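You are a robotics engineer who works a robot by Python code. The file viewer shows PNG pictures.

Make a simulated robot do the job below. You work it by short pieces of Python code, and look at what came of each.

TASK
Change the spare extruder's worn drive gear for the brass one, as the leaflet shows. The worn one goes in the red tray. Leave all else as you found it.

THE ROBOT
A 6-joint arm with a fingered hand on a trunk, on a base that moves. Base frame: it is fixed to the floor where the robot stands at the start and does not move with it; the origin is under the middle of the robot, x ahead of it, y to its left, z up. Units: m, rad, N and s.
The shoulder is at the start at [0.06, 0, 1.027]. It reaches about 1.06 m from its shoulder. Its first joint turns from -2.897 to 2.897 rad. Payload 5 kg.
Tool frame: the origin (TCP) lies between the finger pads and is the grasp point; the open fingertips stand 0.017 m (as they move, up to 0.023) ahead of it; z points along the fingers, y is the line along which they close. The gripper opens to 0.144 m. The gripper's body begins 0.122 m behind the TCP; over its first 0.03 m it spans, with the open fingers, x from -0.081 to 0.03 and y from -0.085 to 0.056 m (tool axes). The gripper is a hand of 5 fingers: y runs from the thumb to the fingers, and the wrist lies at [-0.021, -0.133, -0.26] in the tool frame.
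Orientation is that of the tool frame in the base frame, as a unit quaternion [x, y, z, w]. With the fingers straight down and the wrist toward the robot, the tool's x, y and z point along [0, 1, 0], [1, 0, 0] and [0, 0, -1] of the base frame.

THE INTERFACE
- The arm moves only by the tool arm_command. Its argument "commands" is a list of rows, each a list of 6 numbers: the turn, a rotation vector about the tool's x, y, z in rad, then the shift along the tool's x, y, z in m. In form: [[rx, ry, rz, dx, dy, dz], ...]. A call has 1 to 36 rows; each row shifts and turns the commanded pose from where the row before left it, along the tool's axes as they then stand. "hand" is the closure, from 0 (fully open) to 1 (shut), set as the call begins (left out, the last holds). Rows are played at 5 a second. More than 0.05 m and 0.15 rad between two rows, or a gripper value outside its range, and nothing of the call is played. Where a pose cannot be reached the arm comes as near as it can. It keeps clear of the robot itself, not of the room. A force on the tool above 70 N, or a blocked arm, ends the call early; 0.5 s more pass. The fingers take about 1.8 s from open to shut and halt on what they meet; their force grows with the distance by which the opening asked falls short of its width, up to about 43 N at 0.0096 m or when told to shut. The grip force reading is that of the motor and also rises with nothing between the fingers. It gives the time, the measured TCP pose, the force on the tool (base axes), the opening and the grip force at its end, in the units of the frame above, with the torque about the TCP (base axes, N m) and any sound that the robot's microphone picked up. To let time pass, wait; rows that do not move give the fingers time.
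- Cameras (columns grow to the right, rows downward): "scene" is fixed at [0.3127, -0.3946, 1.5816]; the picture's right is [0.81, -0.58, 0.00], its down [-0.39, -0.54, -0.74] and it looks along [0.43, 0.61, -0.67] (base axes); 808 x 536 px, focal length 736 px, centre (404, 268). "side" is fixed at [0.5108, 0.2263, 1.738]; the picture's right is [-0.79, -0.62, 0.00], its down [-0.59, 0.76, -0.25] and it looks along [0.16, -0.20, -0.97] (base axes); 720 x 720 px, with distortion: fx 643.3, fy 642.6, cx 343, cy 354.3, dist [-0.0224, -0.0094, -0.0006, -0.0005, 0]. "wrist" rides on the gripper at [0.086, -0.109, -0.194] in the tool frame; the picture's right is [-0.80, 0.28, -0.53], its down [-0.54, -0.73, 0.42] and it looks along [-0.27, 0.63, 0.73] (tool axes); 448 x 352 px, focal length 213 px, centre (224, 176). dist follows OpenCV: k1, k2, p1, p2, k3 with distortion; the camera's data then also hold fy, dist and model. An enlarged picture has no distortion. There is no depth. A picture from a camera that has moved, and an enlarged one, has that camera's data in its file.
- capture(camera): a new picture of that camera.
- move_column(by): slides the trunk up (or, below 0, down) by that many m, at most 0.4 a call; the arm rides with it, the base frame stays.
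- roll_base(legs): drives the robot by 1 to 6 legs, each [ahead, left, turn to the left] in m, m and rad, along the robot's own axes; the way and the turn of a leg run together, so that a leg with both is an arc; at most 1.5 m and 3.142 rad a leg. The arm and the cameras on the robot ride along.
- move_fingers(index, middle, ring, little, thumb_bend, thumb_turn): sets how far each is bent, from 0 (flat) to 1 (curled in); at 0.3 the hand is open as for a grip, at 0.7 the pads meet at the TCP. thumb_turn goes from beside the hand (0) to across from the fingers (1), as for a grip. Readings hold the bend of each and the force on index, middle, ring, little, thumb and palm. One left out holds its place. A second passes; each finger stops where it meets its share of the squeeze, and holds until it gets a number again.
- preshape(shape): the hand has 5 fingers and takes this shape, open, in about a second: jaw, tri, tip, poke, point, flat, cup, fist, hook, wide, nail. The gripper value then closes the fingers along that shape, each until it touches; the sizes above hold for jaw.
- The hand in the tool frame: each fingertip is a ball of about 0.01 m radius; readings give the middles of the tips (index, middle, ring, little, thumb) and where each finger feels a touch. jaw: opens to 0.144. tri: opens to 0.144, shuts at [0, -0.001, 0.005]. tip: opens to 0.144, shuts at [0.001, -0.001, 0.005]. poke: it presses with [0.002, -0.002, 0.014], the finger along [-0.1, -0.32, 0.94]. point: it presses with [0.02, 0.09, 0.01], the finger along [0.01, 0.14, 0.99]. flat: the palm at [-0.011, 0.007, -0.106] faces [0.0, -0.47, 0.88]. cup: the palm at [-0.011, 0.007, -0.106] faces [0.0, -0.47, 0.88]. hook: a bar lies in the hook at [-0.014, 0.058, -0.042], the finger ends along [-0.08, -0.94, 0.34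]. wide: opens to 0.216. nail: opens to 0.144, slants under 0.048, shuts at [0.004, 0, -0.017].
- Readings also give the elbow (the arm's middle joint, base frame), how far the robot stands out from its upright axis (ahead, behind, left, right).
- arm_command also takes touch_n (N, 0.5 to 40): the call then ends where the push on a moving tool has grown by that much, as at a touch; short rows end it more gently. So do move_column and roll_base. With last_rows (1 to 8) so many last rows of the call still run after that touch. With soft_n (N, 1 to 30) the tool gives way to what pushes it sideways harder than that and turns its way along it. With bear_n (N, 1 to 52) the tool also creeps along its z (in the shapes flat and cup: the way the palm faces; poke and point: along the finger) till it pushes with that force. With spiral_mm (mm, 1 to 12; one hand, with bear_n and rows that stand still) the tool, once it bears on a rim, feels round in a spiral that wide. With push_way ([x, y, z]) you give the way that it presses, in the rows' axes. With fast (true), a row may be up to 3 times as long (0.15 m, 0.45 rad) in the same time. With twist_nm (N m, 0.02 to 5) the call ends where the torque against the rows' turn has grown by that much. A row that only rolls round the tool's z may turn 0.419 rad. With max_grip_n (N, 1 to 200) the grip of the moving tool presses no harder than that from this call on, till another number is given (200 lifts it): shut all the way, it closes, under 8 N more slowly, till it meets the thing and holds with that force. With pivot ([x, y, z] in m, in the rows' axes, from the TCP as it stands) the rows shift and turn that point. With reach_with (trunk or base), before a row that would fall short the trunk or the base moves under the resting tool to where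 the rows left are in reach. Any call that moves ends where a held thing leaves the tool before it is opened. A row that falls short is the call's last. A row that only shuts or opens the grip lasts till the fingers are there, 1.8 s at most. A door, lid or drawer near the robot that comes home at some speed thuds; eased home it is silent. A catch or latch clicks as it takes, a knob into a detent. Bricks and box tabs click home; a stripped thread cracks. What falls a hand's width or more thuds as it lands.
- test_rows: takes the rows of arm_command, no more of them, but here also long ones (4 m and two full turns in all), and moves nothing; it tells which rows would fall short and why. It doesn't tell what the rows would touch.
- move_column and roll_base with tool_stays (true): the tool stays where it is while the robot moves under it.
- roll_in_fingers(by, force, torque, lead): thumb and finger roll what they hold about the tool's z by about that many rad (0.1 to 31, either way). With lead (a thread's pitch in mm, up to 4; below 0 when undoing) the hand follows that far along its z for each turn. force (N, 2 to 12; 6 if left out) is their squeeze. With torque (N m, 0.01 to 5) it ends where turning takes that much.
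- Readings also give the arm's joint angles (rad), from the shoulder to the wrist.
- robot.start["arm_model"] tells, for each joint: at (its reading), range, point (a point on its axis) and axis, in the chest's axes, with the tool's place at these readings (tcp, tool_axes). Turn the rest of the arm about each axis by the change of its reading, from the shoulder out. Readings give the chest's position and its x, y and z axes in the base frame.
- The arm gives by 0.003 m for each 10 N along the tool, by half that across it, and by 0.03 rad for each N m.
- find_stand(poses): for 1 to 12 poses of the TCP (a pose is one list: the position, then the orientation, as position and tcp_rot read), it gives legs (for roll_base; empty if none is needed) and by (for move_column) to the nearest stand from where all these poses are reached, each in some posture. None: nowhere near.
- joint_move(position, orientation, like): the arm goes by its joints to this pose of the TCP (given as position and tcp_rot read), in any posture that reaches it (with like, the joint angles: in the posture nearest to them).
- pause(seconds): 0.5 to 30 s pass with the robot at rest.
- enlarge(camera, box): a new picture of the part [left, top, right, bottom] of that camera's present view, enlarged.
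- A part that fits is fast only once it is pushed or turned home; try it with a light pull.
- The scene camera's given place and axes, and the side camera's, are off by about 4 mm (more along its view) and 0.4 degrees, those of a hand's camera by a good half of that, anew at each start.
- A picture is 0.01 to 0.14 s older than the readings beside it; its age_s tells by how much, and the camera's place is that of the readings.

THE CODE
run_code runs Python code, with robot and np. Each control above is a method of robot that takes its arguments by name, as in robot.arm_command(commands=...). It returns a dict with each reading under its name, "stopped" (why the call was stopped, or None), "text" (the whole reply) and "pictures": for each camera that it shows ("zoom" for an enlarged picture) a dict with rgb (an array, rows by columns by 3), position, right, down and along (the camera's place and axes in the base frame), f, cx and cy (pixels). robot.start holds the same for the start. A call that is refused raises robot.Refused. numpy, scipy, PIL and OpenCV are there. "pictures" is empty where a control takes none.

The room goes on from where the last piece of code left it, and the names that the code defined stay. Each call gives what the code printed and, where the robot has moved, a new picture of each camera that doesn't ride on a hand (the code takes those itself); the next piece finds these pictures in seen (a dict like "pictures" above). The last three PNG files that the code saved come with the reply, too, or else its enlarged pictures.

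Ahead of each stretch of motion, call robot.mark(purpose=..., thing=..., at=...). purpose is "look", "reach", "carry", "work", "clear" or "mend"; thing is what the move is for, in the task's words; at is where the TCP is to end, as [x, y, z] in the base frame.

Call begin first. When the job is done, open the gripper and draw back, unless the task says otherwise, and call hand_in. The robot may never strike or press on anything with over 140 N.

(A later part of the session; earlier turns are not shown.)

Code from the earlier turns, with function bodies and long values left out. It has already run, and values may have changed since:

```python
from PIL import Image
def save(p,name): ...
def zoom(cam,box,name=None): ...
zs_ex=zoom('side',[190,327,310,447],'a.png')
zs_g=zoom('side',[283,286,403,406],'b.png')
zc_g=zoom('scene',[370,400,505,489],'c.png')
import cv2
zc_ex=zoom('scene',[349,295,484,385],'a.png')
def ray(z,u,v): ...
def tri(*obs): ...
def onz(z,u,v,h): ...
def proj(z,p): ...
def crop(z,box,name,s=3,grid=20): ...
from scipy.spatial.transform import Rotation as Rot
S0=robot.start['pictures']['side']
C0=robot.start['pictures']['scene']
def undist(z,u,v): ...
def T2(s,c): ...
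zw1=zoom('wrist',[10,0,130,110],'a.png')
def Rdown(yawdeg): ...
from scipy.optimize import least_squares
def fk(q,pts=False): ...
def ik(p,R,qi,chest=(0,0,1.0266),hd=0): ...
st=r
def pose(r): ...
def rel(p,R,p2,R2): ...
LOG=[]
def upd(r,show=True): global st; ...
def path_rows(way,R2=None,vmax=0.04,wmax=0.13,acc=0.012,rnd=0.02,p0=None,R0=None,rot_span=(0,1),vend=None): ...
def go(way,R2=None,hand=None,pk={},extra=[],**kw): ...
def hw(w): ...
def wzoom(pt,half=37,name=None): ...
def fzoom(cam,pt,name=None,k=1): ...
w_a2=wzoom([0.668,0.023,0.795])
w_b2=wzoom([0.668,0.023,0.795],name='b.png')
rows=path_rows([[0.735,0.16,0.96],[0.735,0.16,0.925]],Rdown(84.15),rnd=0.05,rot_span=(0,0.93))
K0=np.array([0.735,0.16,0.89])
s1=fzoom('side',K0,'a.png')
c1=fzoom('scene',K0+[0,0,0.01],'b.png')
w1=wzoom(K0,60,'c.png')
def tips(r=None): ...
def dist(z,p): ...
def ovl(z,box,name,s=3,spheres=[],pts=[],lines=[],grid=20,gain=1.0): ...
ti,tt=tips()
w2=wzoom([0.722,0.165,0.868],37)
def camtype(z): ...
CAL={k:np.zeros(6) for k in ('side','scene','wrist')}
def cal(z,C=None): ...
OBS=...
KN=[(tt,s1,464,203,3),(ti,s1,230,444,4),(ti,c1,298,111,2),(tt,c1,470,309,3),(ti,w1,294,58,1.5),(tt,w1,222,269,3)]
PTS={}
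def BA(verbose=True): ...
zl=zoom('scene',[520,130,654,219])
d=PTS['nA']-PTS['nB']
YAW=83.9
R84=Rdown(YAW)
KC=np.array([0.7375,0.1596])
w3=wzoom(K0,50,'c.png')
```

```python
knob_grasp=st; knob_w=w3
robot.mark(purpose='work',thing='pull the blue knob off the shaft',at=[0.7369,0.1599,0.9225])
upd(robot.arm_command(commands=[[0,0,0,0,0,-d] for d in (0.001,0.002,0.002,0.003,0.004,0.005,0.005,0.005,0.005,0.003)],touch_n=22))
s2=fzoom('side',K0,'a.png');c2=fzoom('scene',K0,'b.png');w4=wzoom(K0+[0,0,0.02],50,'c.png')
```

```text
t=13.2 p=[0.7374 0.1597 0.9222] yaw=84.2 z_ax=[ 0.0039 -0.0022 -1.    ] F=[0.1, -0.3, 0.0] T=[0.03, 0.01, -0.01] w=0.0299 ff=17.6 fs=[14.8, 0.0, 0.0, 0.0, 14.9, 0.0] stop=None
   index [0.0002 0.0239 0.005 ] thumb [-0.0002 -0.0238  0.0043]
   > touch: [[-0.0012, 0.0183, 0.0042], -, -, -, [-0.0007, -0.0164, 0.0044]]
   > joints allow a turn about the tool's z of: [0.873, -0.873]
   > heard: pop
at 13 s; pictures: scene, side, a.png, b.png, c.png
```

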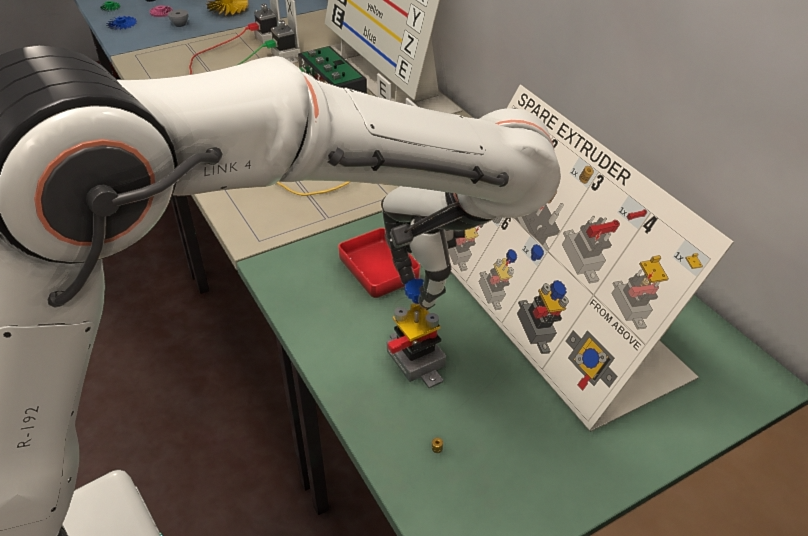

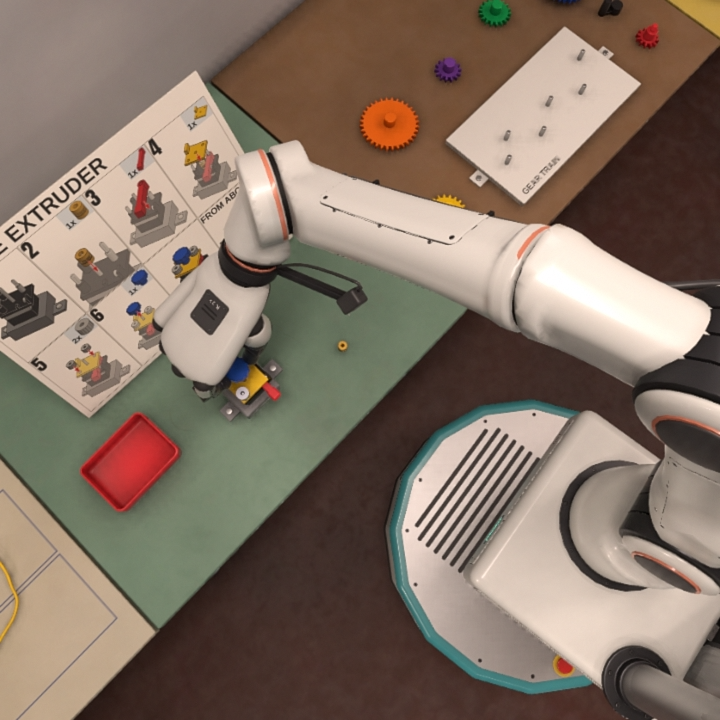

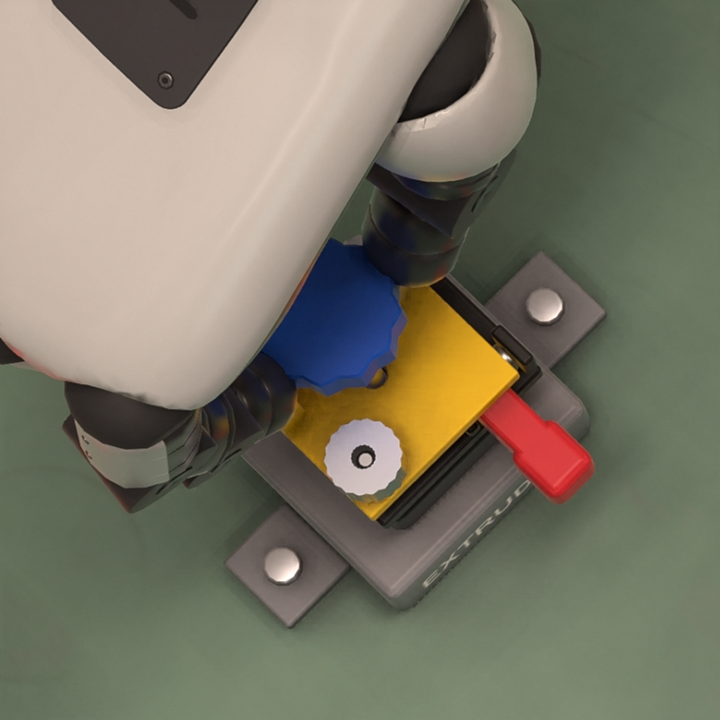

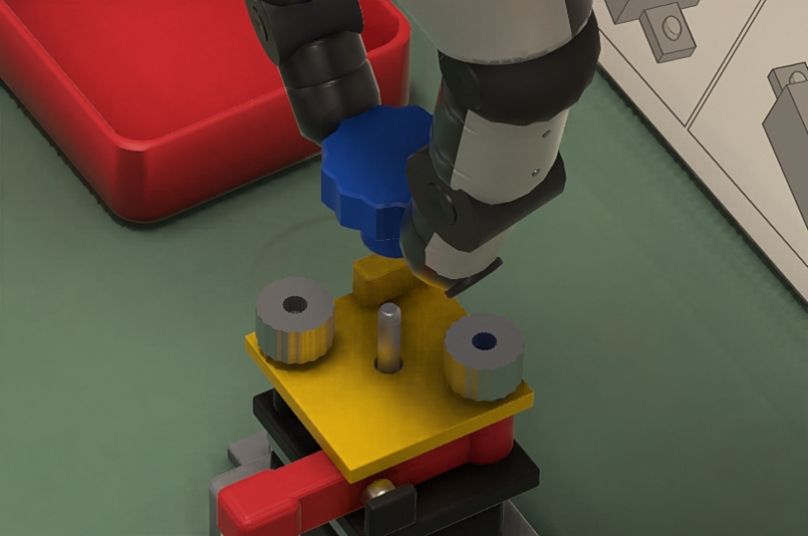

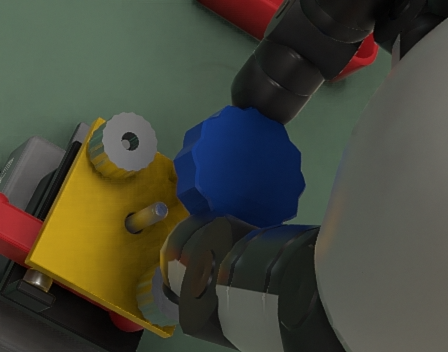

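```python
PK=np.array([0.77,-0.025])
robot.mark(purpose='carry',thing='blue knob to the table',at=[*PK,0.809])
go([[0.748,0.07,0.93],[*PK,0.875],[*PK,0.817]],R84,pk=dict(rnd=0.045,vend=0.007))
upd(robot.arm_command(commands=[[0,0,0,0,0,0.0015]]*10,touch_n=2.5))
s2=fzoom('side',[*PK,0.8],'a.png');c2=fzoom('scene',[*PK,0.8],'b.png');w4=wzoom([*PK,0.8],50,'c.png')
```

```text
t=15.7 p=[ 0.7666 -0.0246  0.8166] yaw=83.8 z_ax=[-0.0079  0.0024 -1.    ] F=[-0.2, 0.3, -0.6] T=[0.07, -0.03, 0.0] w=0.0296 ff=17.6 fs=[15.2, 0.0, 0.1, 0.1, 15.3, 0.0] stop=None
   index [0.0007 0.0242 0.0059] thumb [-0.0006 -0.0239  0.0043]
   > touch: [[0.0006, 0.0177, 0.0048], -, -, -, [-0.0025, -0.0159, 0.0035]]
   > joints allow a turn about the tool's z of: [1.396, -0.524]
t=18.2 p=[ 0.767  -0.0244  0.8055] yaw=83.8 z_ax=[-0.0079  0.0024 -1.    ] F=[0.5, -0.8, 0.5] T=[0.0, -0.02, 0.01] w=0.0295 ff=18.4 fs=[15.2, 0.1, 0.0, 0.1, 15.3, 0.1] stop=stopped in row 10: the force on the tool changed by as much as was asked; the commanded pose now lies on the row's line, as far along as the tool got
   index [0.0003 0.0241 0.0049] thumb [ 0.     -0.024   0.0043]
   > touch: [[-0.0002, 0.0184, 0.0048], -, -, -, [-0.0021, -0.0153, 0.0047]]
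   > joints allow a turn about the tool's z of: [1.396, -0.524]
   > stopped in row 10: the force on the tool changed by as much as was asked; the commanded pose now lies on the row's line, as far along as the tool got
at 18 s; pictures: scene, side, a.png, b.png, c.png
```

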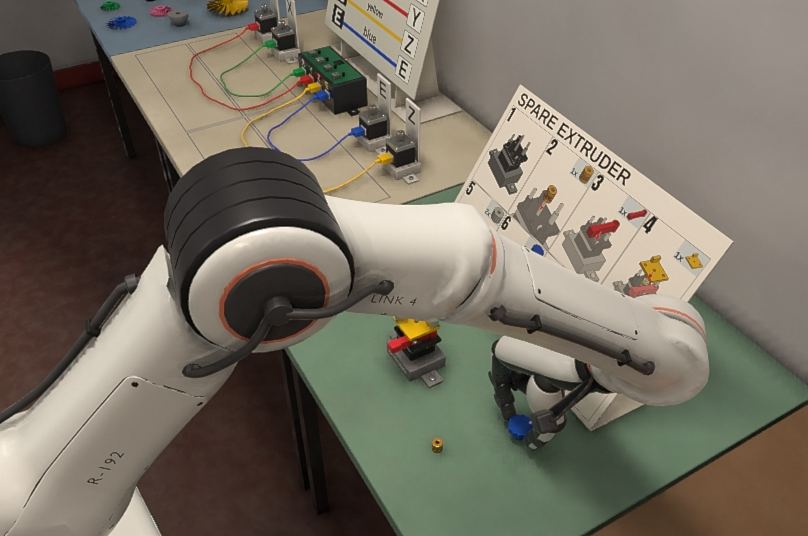

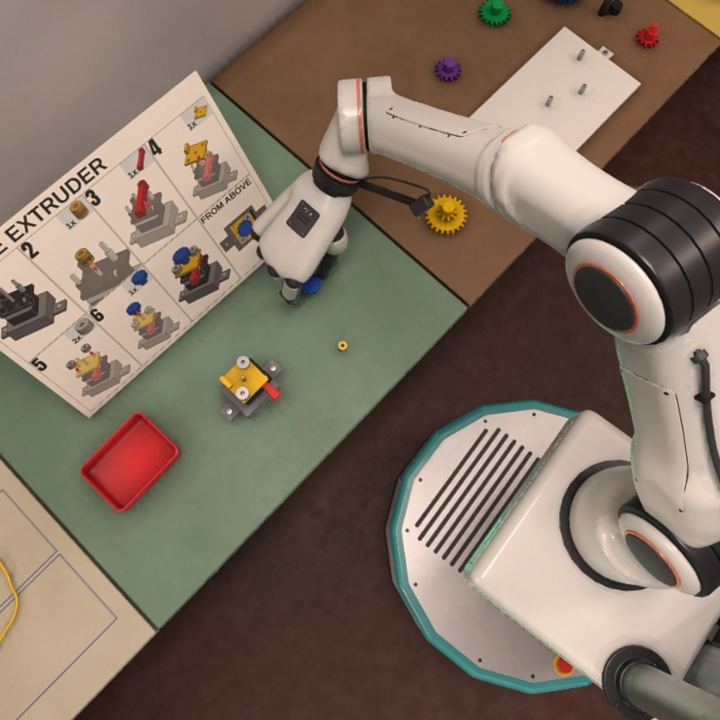

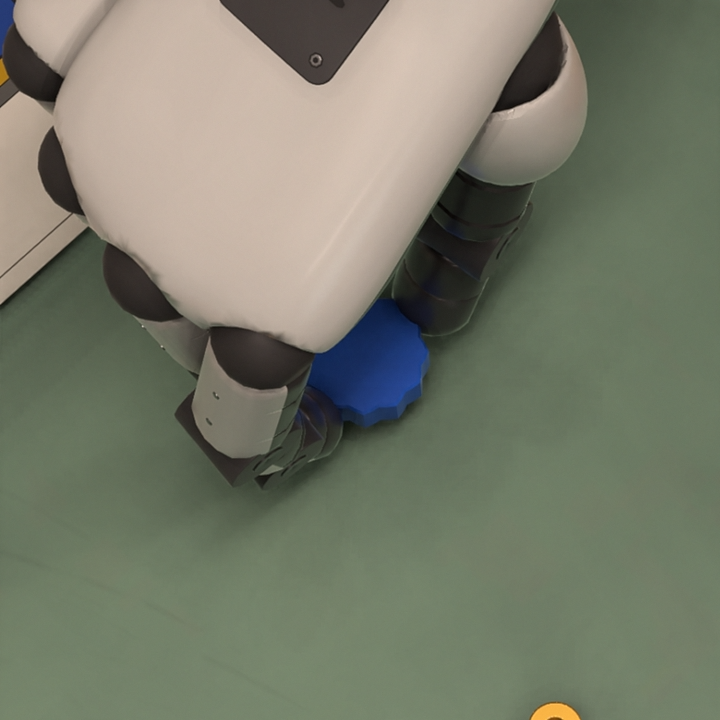

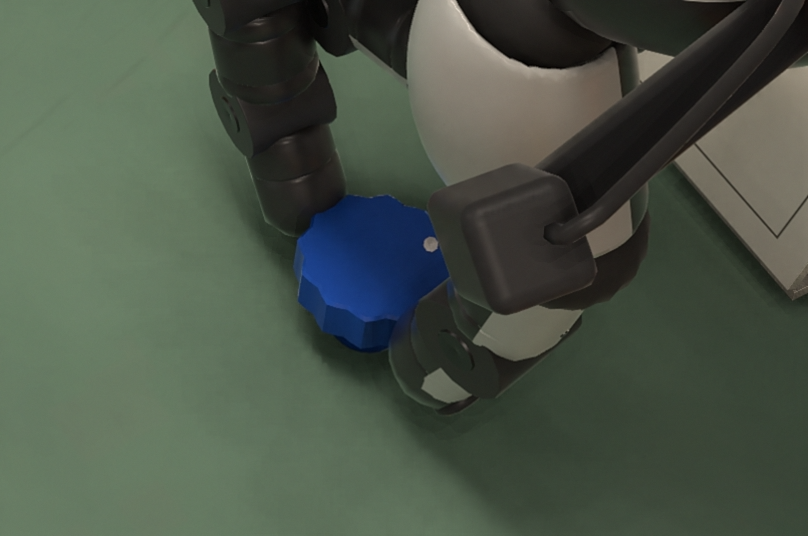

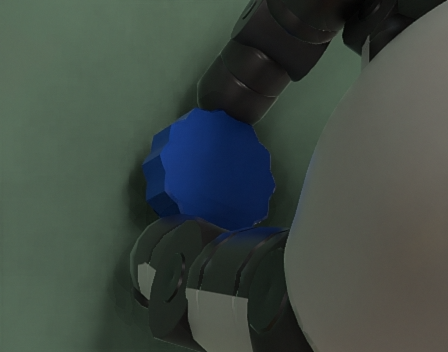

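```python
def apply(p,R,rows):
    out=[(p.copy(),R.copy())]
    for r in rows:
        p=p+R@np.array(r[3:]);R=R@Rot.from_rotvec(r[:3]).as_matrix();out.append((p,R))
    return out
def cmp(p,R,r):
    pm,Rm=pose(r);print('  meas-cmd',pm-p,Rot.from_matrix(Rm@R.T).as_rotvec())
# replay
L=LOG[1:]
p,R=pose(L[0]);
p,R=apply(p,R,rows)[-1];cmp(p,R,L[1])
a,b=pose(L[1]);p,R=apply(p,R,path_rows([[*KC,0.91],[*KC,0.8875]],R84,acc=0.006,vmax=0.015,rnd=0.008,p0=a,R0=b))[-1];cmp(p,R,L[2]);cmp(p,R,L[3])
p,R=apply(p,R,[[0,0,0,0,0,-0.035]])[-1];cmp(p,R,L[4])
a,b=pose(L[4]);p,R=apply(p,R,path_rows([[0.748,0.07,0.93],[*PK,0.875],[*PK,0.817]],R84,rnd=0.045,vend=0.007,p0=a,R0=b))[-1];cmp(p,R,L[5])
p=p+R[:,2]*((pose(L[6])[0]-p)@R[:,2]);cmp(p,R,L[6])
CP,CR=p,R
def cmd(rows,show=True,**kw):
    """arm_command with dead reckoning of the commanded pose"""
    global CP,CR
    rows=[[float(x) for x in r] for r in rows]
    r=robot.arm_command(commands=rows,**kw)
    tr=apply(CP,CR,rows);pm,Rm=pose(r)
    if r['stopped']:
        best=None
        for (a,Ra),(b,Rb) in zip(tr[:-1],tr[1:]):
            d=b-a;t=np.clip((pm-a)@d/max(d@d,1e-12),0,1);q=a+t*d;e=np.linalg.norm(q-pm)
            if best is None or e<best[0]: best=(e,q,Ra@Rot.from_rotvec(t*Rot.from_matrix(Ra.T@Rb).as_rotvec()).as_matrix())
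        CP,CR=best[1],best[2]
    else: CP,CR=tr[-1]
    if 'bear_n' in kw: CP=CP+CR[:,2]*((pm-CP)@CR[:,2])
    upd(r,show)
    if show: cmp(CP,CR,r)
    return r
def go(way,R2=None,hand=None,pk={},pre=[],extra=[],**kw):
    rows=pre+path_rows(way,R2,p0=CP,R0=CR,**pk)+extra
    if hand is not None: kw['hand']=float(hand)
    return cmd(rows,**kw)
Z6=[0,0,0,0,0,0]
knob_park=st;knob_park_cmd=(CP.copy(),CR.copy())
robot.mark(purpose='clear',thing='blue knob',at=[CP[0],CP[1],0.84])
cmd([Z6],hand=hw(0.045))
go([[CP[0],CP[1],0.84]],R84)
s3=fzoom('side',[0.7375,0.16,0.87],'a.png');s_k=fzoom('side',[*PK,0.8]);c_k=fzoom('scene',[*PK,0.8],'b.png');w_k=wzoom([*PK,0.8],50,'c.png')
```

```text
meas-cmd [-0.0004 -0.0006  0.0008] [-0.0021 -0.0019  0.0001]
  meas-cmd [-0.0006 -0.0002  0.0009] [-0.0041 -0.0018  0.0045]
  meas-cmd [-0.0009 -0.0004  0.0008] [-0.0041 -0.0018  0.0045]
  meas-cmd [-0.0005 -0.0005  0.0005] [-0.0043 -0.0058  0.0045]
  meas-cmd [-0.0024 -0.0004  0.0011] [-0.0019  0.0021  0.003 ]
  meas-cmd [-0.002  -0.0003  0.    ] [-0.0019  0.0021  0.003 ]
t=19.8 p=[ 0.7669 -0.0244  0.8053] yaw=83.8 z_ax=[-0.0079  0.0024 -1.    ] F=[0.1, 0.2, 1.1] T=[0.0, 0.03, -0.02] w=0.0456 ff=0.1 fs=[0.0, 0.1, 0.1, 0.0, 0.0, 0.0] stop=None
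   index [-0.0004  0.0326  0.0056] thumb [ 0.0002 -0.0337  0.0036]
   > mean force: [0.14, 0.09, 0.44]
   > joints allow a turn about the tool's z of: [1.396, -0.524]
  meas-cmd [-0.0021 -0.0003 -0.0002] [-0.0019  0.0021  0.003 ]
t=20.9 p=[ 0.768  -0.0236  0.839 ] yaw=83.8 z_ax=[-0.0021 -0.0019 -1.    ] F=[0.0, -0.9, 0.0] T=[0.02, 0.0, 0.01] w=0.0458 ff=0.1 fs=[0.0, 0.0, 0.0, 0.0, 0.1, 0.0] stop=None
   index [-0.0004  0.0326  0.0056] thumb [ 0.0002 -0.0337  0.0036]
   > joints allow a turn about the tool's z of: [1.222, -0.524]
  meas-cmd [-0.001   0.0005 -0.001 ] [-0.0019  0.0021 -0.0015]
at 21 s; pictures: scene, side, a.png, b.png, c.png
```

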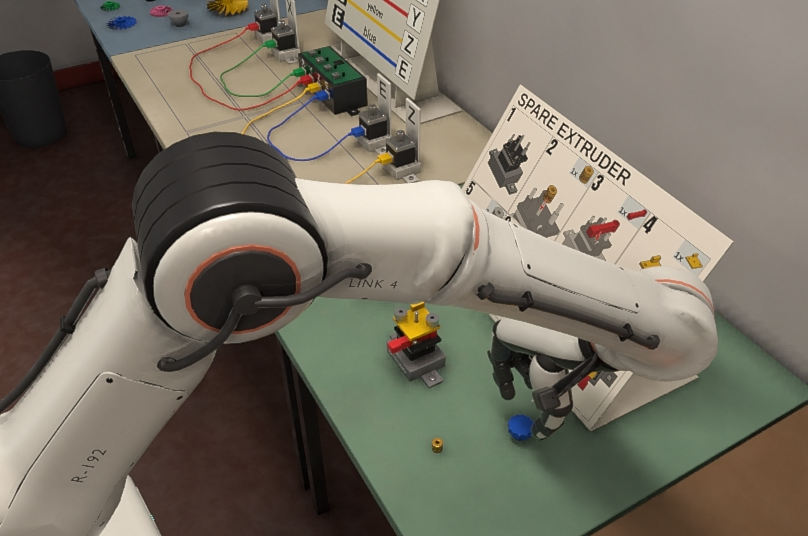

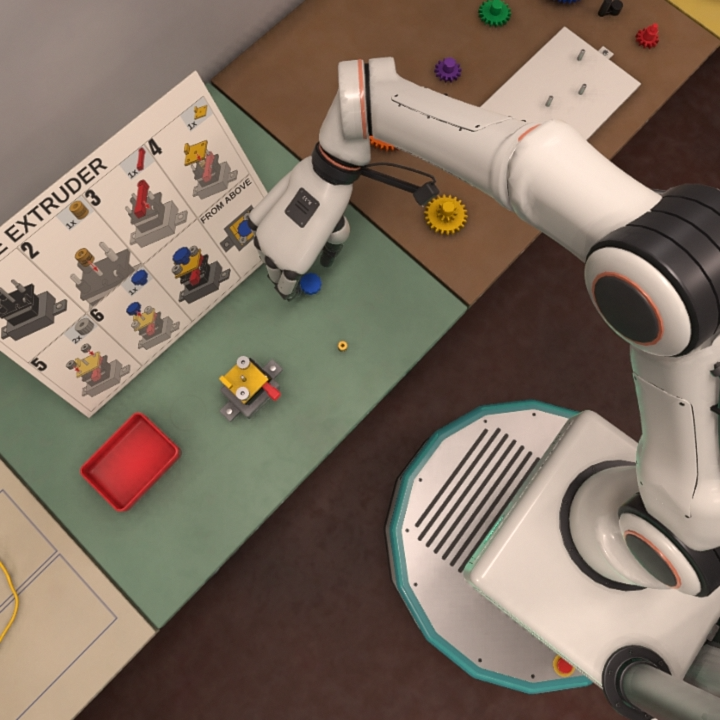

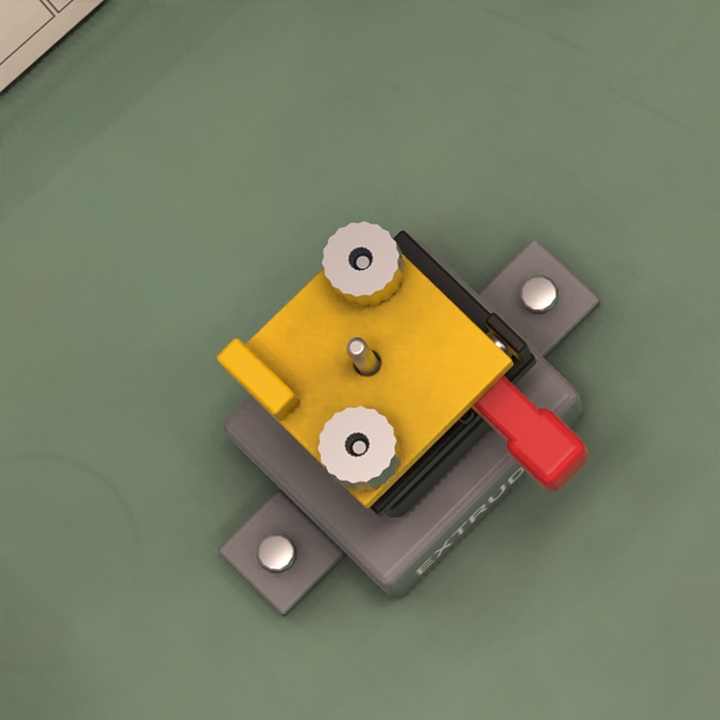

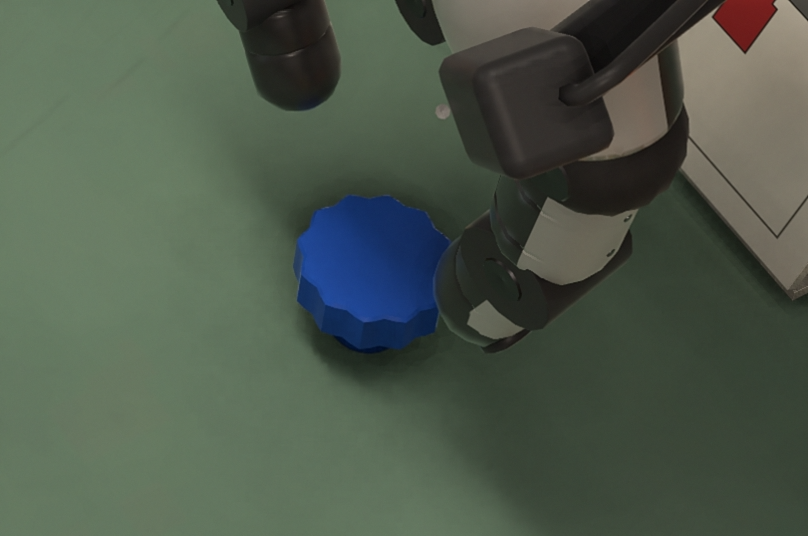

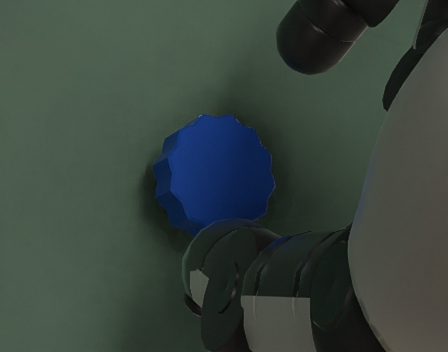

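```python
NA=PTS['nA'][:2].copy();NB=PTS['nB'][:2].copy()
OFF=np.array([-0.0007,0,0.0005])
RA=Rdown(48)
robot.mark(purpose='reach',thing='far thumb nut',at=[*NA,0.8745])
tgt=np.array([*NA,0.8745])-OFF
go([[0.762,0.02,0.915],[tgt[0],tgt[1],0.915],[tgt[0],tgt[1],0.886]],RA,hand=hw(0.027),pk=dict(rnd=[0.05,0.022],vend=0.006,rot_span=(0.05,0.88)))
s2=fzoom('side',K0,'a.png');c2=fzoom('scene',K0,'b.png');w4=wzoom([*NA,0.875],45)
ti,tt=tips()
ovl(cal(w4),(0,0,448,352),'c.png',2,[(ti,0.009),(tt,0.0105)],pts=[PTS['nA'],PTS['nB'],PTS['cf']],gain=1.5)
```

```text
t=23.2 p=[0.7517 0.1432 0.8849] yaw=47.8 z_ax=[-0.0045 -0.0004 -1.    ] F=[-0.4, 0.0, -0.8] T=[0.01, -0.03, -0.01] w=0.0263 ff=0.1 fs=[0.0, 0.1, 0.0, 0.0, 0.1, 0.1] stop=None
   index [0.001  0.0232 0.006 ] thumb [-0.0005 -0.0253  0.005 ]
   > joints allow a turn about the tool's z of: [0.349, -1.396]
  meas-cmd [-0.0003  0.0007 -0.0011] [-0.0004  0.0045 -0.0035]
at 23 s; pictures: scene, side, a.png, b.png, c.png
```

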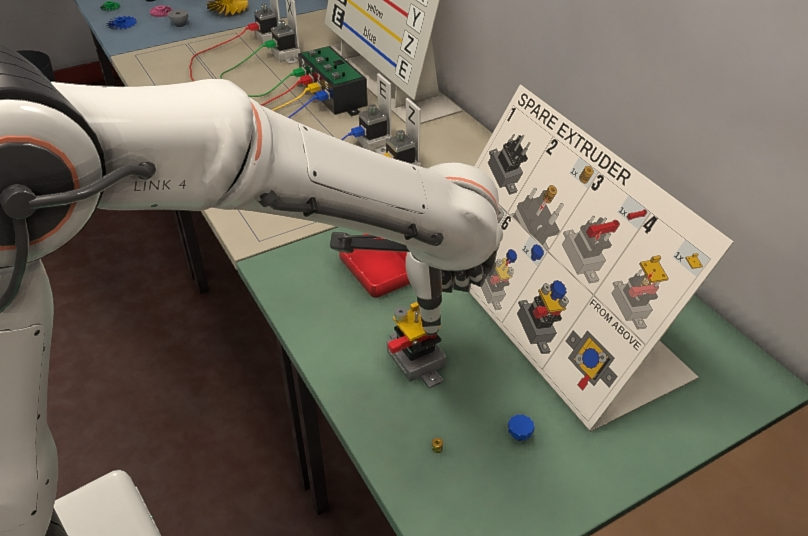

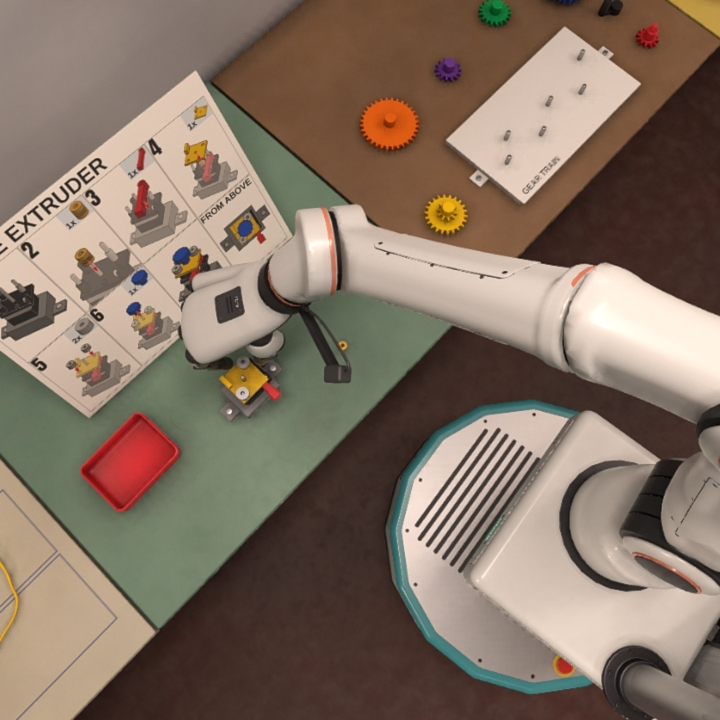

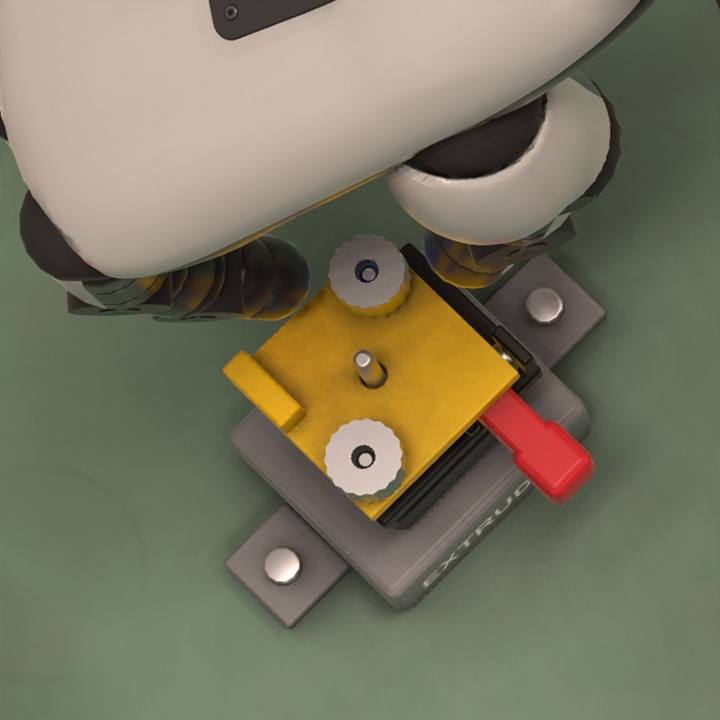

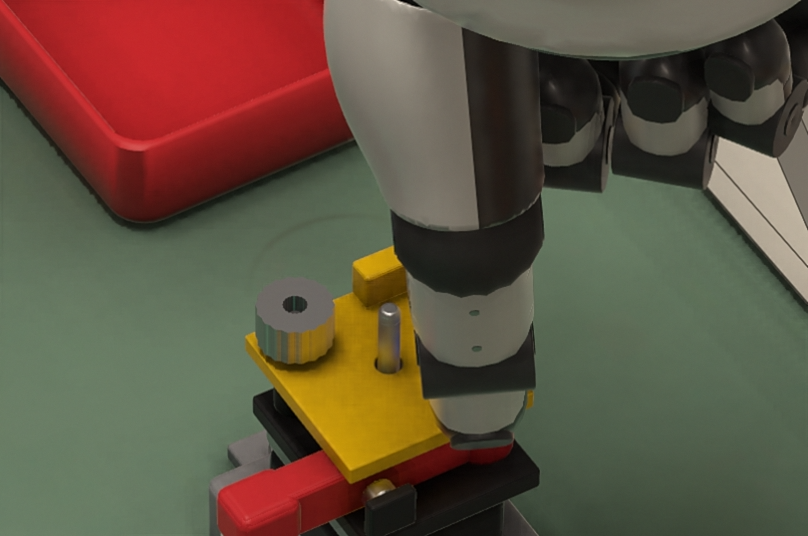

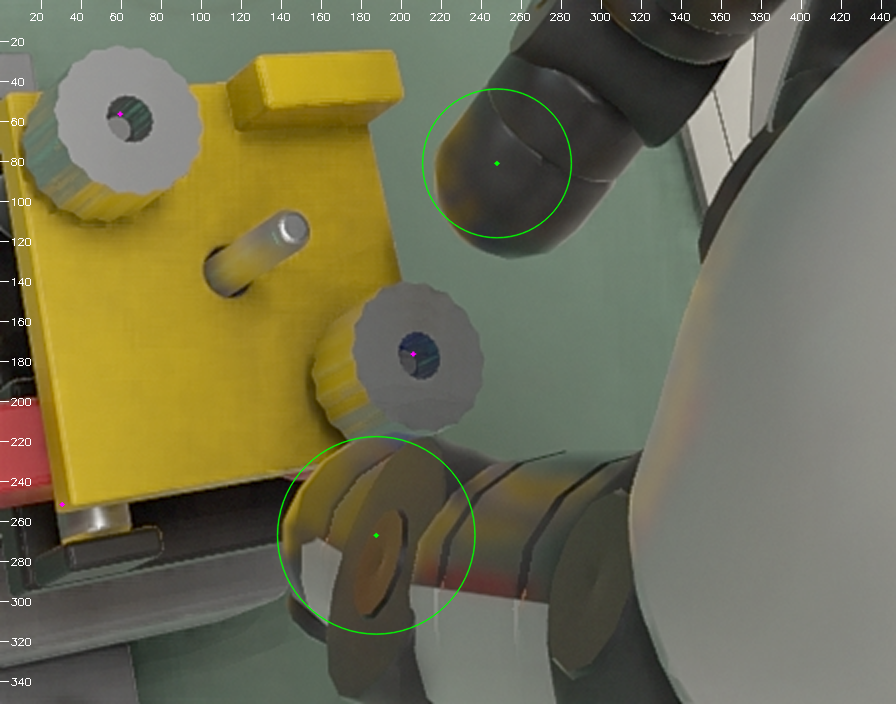

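```python
OBS+=[('nA',w4,209,177,2),('nB',w4,64.5,58.5,2),('cf',w4,35,253,2)]
wA0=w4
go([CP+[-0.0003,-0.0005,-0.0102]],pk=dict(acc=0.003,vmax=0.003),touch_n=3)
robot.mark(purpose='work',thing='unscrew the far thumb nut',at=[*NA,0.884])
wA1=wzoom([*NA,0.872],37,'a.png')
nutA_grasp=st
r=upd(robot.roll_in_fingers(by=-12.6,force=7,lead=-0.7))
wA2=wzoom([*NA,0.872],37,'b.png');s2=fzoom('side',K0,'c.png')
```

```text
t=24.4 p=[0.75   0.1416 0.8752] yaw=47.8 z_ax=[-0.0052 -0.0023 -1.    ] F=[-0.3, -0.5, -1.2] T=[0.0, 0.02, 0.04] w=0.0263 ff=0.0 fs=[0.0, 0.1, 0.0, 0.1, 0.0, 0.1] stop=None
   index [0.001  0.0232 0.006 ] thumb [-0.0005 -0.0253  0.005 ]
   > joints allow a turn about the tool's z of: [0.349, -1.396]
  meas-cmd [-0.0017 -0.0004 -0.0006] [-0.0023  0.0052 -0.0035]
t=61.3 p=[0.7508 0.1481 0.8866] yaw=103.8 z_ax=[ 0.0183 -0.0018 -0.9998] F=[0.3, 0.1, 1.0] T=[-0.01, 0.02, 0.03] w=0.0 ff=7.0 fs=[0.0, 0.0, 0.0, 0.0, 0.0, 0.0] stop=the grip shut on nothing
   index [0.0032 0.0064 0.0062] thumb [ 0.0002 -0.0109  0.0043]
   > fingers rolled: -4.032
   > strokes: 4
   > stopped: the grip shut on nothing
at 61 s; pictures: scene, side, a.png, b.png, c.png
```

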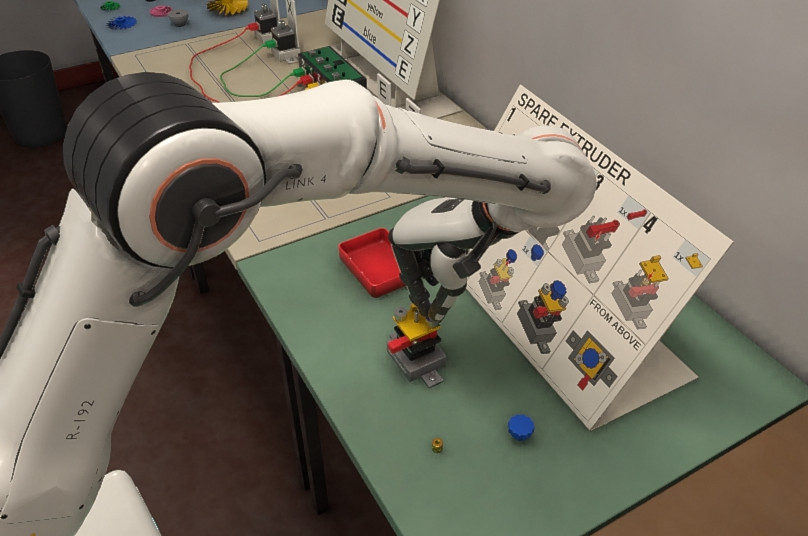

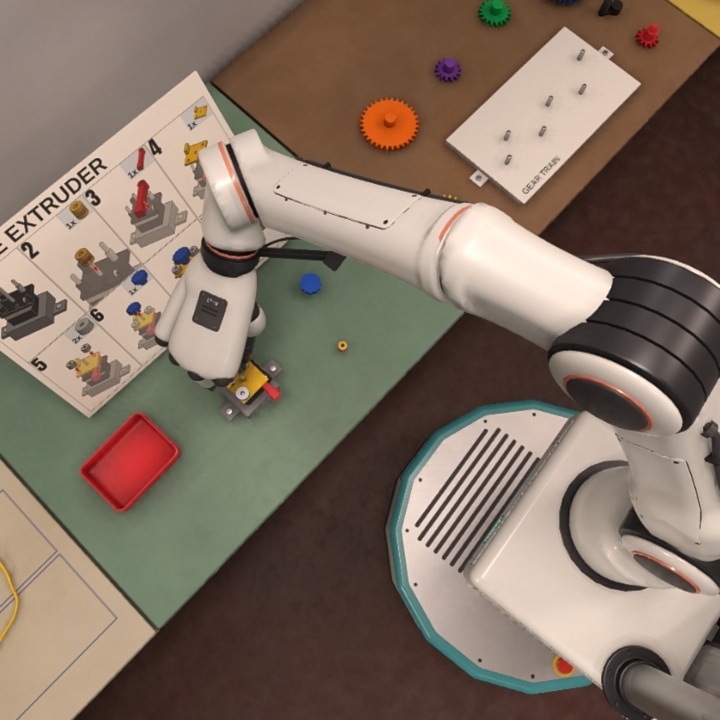

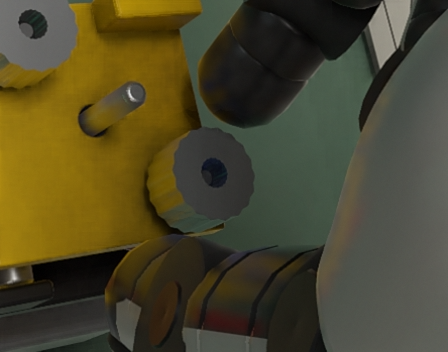

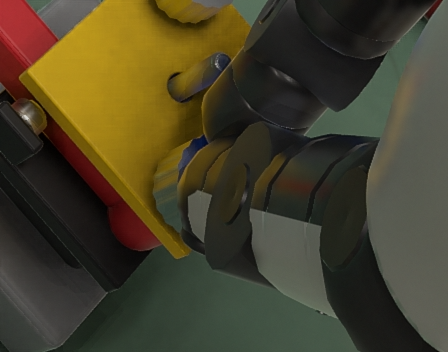

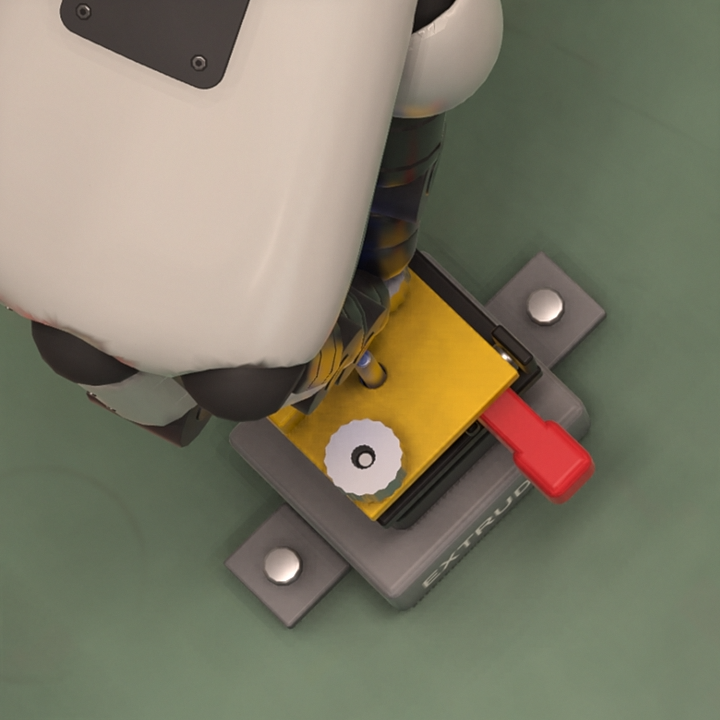

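```python
print(st['text'])
c2=fzoom('scene',K0,'a.png')
def circ(c,r,n=36): return [np.array(c)+[r*np.cos(a),r*np.sin(a),0] for a in np.linspace(0,2*np.pi,n+1)]
ti,tt=tips()
ovl(cal(wA2),(60,0,400,352),'b.png',3,[(ti,0.009),(tt,0.0105)],lines=[circ(PTS['nA'],0.009),circ([*NA,0.8587],0.009)],gain=1.6)
ovl(cal(wA1),(60,0,400,352),'c.png',3,[(t,0.009) for t in tips(nutA_grasp)],lines=[circ(PTS['nA'],0.009),circ([*NA,0.8587],0.009)],gain=1.6)
```

```text
time_s: 61.3
position: [0.7508, 0.1481, 0.8866]
tcp_rot: [-0.12, 0.993, -0.002, 0.009]
contact_force: [0.3, 0.1, 1.0]
torque: [-0.01, 0.02, 0.03]
width: 0.0
finger_force: 7.0
shape: tip
bend: [0.7, 0.95, 0.97, 0.98, 0.7, 1.0]
finger forces: [0.0, 0.0, 0.0, 0.0, 0.0, 0.0]
fingertips: [[0.0032, 0.0064, 0.0062], [-0.0129, -0.0046, -0.0721], [-0.0365, -0.0103, -0.0831], [-0.0511, -0.011, -0.0915], [0.0002, -0.0109, 0.0043]]
joint angles: [-0.042, 0.52, 0.0, 1.559, 0.229, 1.501, -2.487]
elbow: [0.4197, 0.0045, 1.3181]
trunk travel left (down, up): [-0.436, 0.154]
robot x, y, heading: [0.1479, 0.0019, 0.001]
stands out: [0.716, 0.319, 0.319, 0.319]
chest position: [0.1499, 0.0013, 1.0274]
chest axes: [[1.0, -0.0017, -0.0013], [0.0017, 1.0, -0.0006], [0.0013, 0.0006, 1.0]]
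fingers rolled: -4.032
strokes: 4
stopped: the grip shut on nothing
at 61 s; pictures: a.png, b.png, c.png
```

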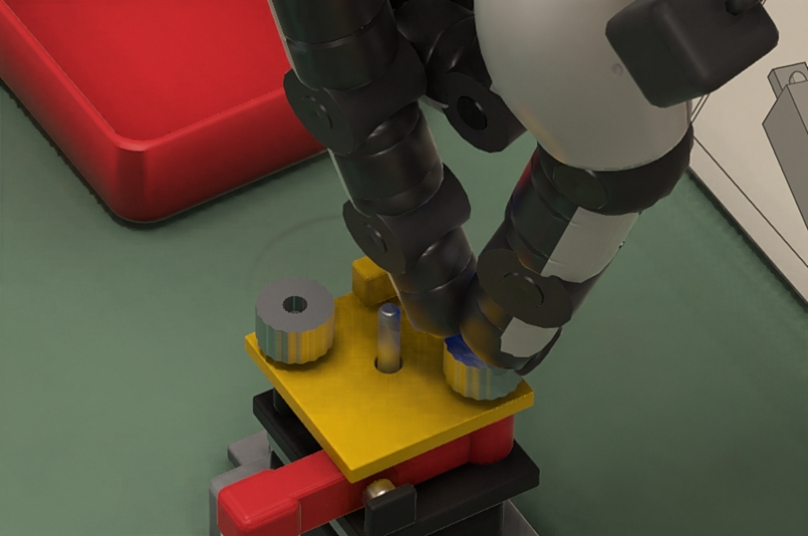

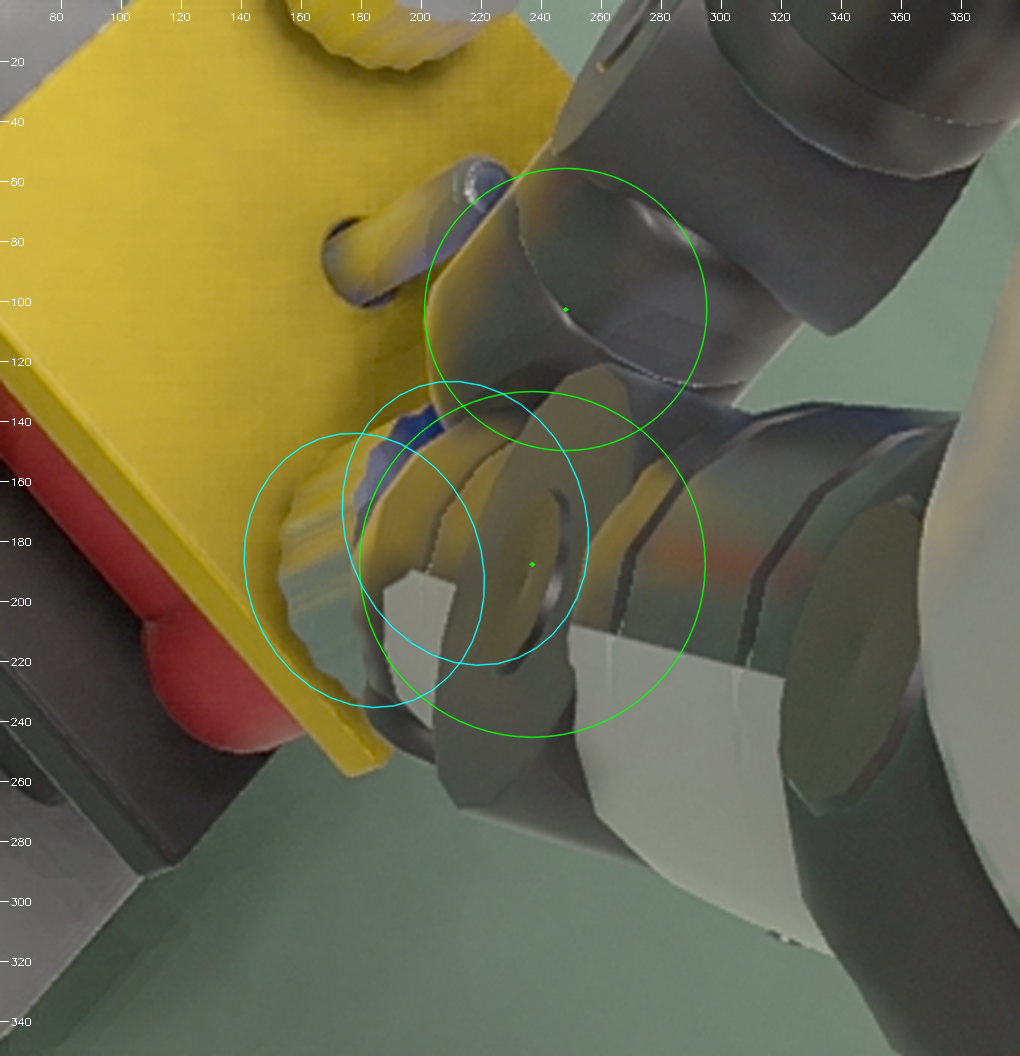

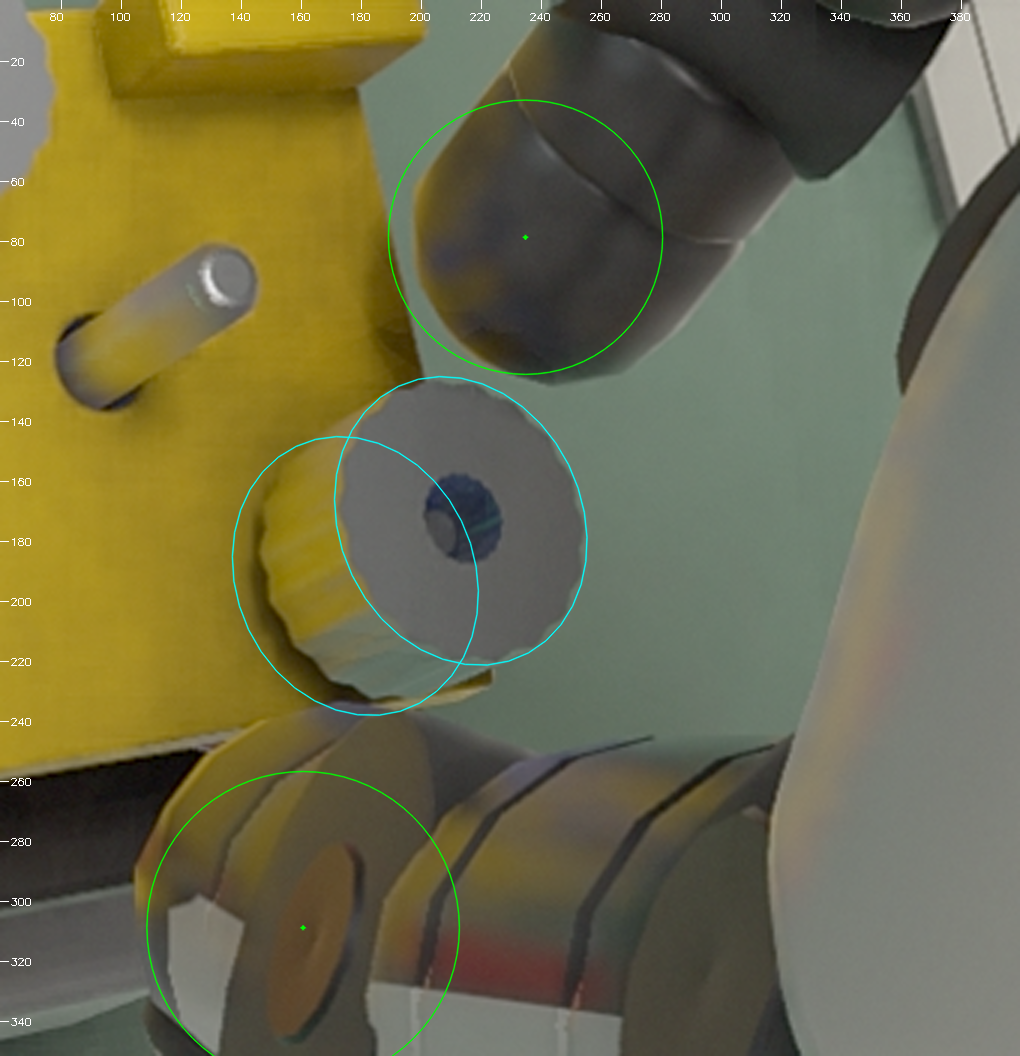

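```python
def view(z,pt,half=0.016,n=400,gain=1.5):
    """resample picture z about world point pt to a fixed metric scale"""
    z=cal(z);u,v=proj(z,pt);s=z['f']/dist(z,pt)*half*2/n
    M=np.array([[s,0,u-s*(n-1)/2],[0,s,v-s*(n-1)/2]])
    im=cv2.warpAffine(z['rgb'],M,(n,n),flags=cv2.INTER_CUBIC|cv2.WARP_INVERSE_MAP)
    return (255*(im/255.)**(1/gain)).astype(np.uint8)
pt=[*NA,0.865]
a=view(zc_ex,pt);b=view(c2,pt)
im=np.hstack([a,b])
for y in range(0,400,25): im[y,::4]=[255,0,0]
Image.fromarray(im).save('a.png')
for chest in [(0.15,0,1.0266),(0.15,0,0.93),(0.15,0,0.85),(0.15,0,0.78)]:
    print(chest)
    q=np.array(nutA_grasp['joint angles'])
    for yaw in (95,80,65,50,35,20,5,-10):
        q,e,sv=ik([*NA,0.875],Rdown(yaw),q,chest)
        print('  ',yaw,np.round(q,2),round(e,4),round(sv,3),np.round(fk(q,True)[[3,5]]+chest,2).tolist())
```

```text
(0.15, 0, 1.0266)
   95 [-0.02  0.5   0.    1.62  0.31  1.39 -2.37] 0.0 0.112 [[0.41, 0.0, 1.32], [0.78, 0.01, 1.14]]
   80 [-0.01  0.42  0.    1.75  0.46  1.17 -2.15] 0.0 0.114 [[0.39, 0.0, 1.33], [0.75, 0.01, 1.14]]
   65 [-0.02  0.33  0.    1.88  0.59  0.94 -1.92] 0.0 0.103 [[0.36, 0.0, 1.35], [0.71, 0.01, 1.14]]
   50 [-0.06  0.26  0.    1.99  0.69  0.71 -1.66] 0.0 0.079 [[0.34, 0.01, 1.36], [0.68, 0.03, 1.14]]
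   35 [-0.11  0.19  0.    2.07  0.68  0.48 -1.3 ] 0.0 0.054 [[0.32, 0.01, 1.37], [0.65, 0.05, 1.14]]
   20 [-0.18  0.15  0.    2.12  0.35  0.29 -0.62] 0.0 0.034 [[0.3, 0.02, 1.37], [0.63, 0.08, 1.14]]
   5 [-0.26  0.14  0.    2.14 -0.51  0.29  0.49] 0.0 0.034 [[0.29, 0.02, 1.37], [0.62, 0.11, 1.14]]
   -10 [-0.34  0.15  0.    2.12 -0.95  0.48  1.09] 0.0 0.054 [[0.3, 0.03, 1.37], [0.62, 0.14, 1.14]]
(0.15, 0, 0.93)
   95 [-0.02  0.41  0.    1.52  0.2   1.59 -2.31] 0.0 0.109 [[0.39, 0.0, 1.24], [0.78, 0.01, 1.14]]
   80 [-0.01  0.31  0.    1.65  0.32  1.36 -2.05] 0.0 0.115 [[0.35, 0.0, 1.26], [0.75, 0.01, 1.14]]
   65 [-0.02  0.22  0.    1.78  0.41  1.13 -1.78] 0.0 0.115 [[0.32, 0.0, 1.27], [0.71, 0.01, 1.14]]
   50 [-0.06  0.13  0.    1.88  0.44  0.9  -1.47] 0.0 0.099 [[0.3, 0.01, 1.28], [0.68, 0.03, 1.14]]
   35 [-0.11  0.06  0.    1.96  0.36  0.7  -1.05] 0.0 0.078 [[0.27, 0.01, 1.28], [0.65, 0.05, 1.14]]
   20 [-0.18  0.02  0.    2.01  0.08  0.56 -0.48] 0.0 0.062 [[0.25, 0.01, 1.28], [0.63, 0.08, 1.14]]
   5 [-0.26  0.    0.    2.03 -0.37  0.55  0.2 ] 0.0 0.062 [[0.25, 0.01, 1.28], [0.62, 0.11, 1.14]]
   -10 [-0.34  0.02  0.    2.01 -0.73  0.7   0.72] 0.0 0.077 [[0.25, 0.02, 1.28], [0.62, 0.14, 1.14]]
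(0.15, 0, 0.85)
   95 [-0.02  0.37  0.    1.37  0.1   1.78 -2.28] 0.0 0.101 [[0.37, 0.0, 1.17], [0.78, 0.01, 1.14]]
   80 [-0.01  0.26  0.    1.52  0.21  1.54 -2.  ] 0.0 0.109 [[0.34, 0.0, 1.18], [0.75, 0.01, 1.14]]
   65 [-0.02  0.17  0.    1.64  0.28  1.31 -1.71] 0.0 0.114 [[0.31, 0.0, 1.19], [0.71, 0.01, 1.14]]
   50 [-0.06  0.08  0.    1.75  0.29  1.09 -1.37] 0.0 0.112 [[0.28, 0.0, 1.2], [0.68, 0.03, 1.14]]
   35 [-0.11  0.01  0.    1.83  0.19  0.9  -0.97] 0.0 0.097 [[0.25, 0.0, 1.2], [0.65, 0.05, 1.14]]
   20 [-0.18 -0.04  0.    1.88 -0.04  0.78 -0.47] 0.0 0.084 [[0.23, 0.0, 1.21], [0.63, 0.08, 1.14]]
   5 [-0.26 -0.06  0.    1.89 -0.37  0.78  0.07] 0.0 0.083 [[0.23, 0.01, 1.21], [0.62, 0.11, 1.14]]
   -10 [-0.34 -0.04  0.    1.88 -0.68  0.9   0.51] 0.0 0.095 [[0.23, 0.01, 1.21], [0.62, 0.14, 1.14]]
(0.15, 0, 0.78)
   95 [-0.02  0.37  0.    1.2  -0.    1.97 -2.27] 0.0 0.089 [[0.37, 0.0, 1.1], [0.78, 0.01, 1.14]]
   80 [-0.01  0.26  0.    1.35  0.12  1.71 -1.97] 0.0 0.1 [[0.34, 0.0, 1.11], [0.75, 0.01, 1.14]]
   65 [-0.02  0.15  0.    1.48  0.18  1.48 -1.66] 0.0 0.107 [[0.3, 0.0, 1.12], [0.71, 0.01, 1.14]]
   50 [-0.06  0.06  0.    1.59  0.17  1.26 -1.32] 0.0 0.111 [[0.27, 0.0, 1.13], [0.68, 0.03, 1.14]]
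   35 [-0.11 -0.01  0.    1.68  0.08  1.09 -0.94] 0.0 0.11 [[0.24, 0.0, 1.13], [0.65, 0.05, 1.14]]
   20 [-0.18 -0.06  0.    1.73 -0.12  0.98 -0.49] 0.0 0.101 [[0.23, 0.0, 1.14], [0.63, 0.08, 1.14]]
   5 [-0.26 -0.07  0.    1.74 -0.4   0.98 -0.03] 0.0 0.1 [[0.22, 0.0, 1.14], [0.62, 0.11, 1.14]]
   -10 [-0.34 -0.06  0.    1.72 -0.67  1.09  0.36] 0.0 0.108 [[0.23, 0.01, 1.14], [0.62, 0.14, 1.14]]
at 61 s; pictures: a.png
```

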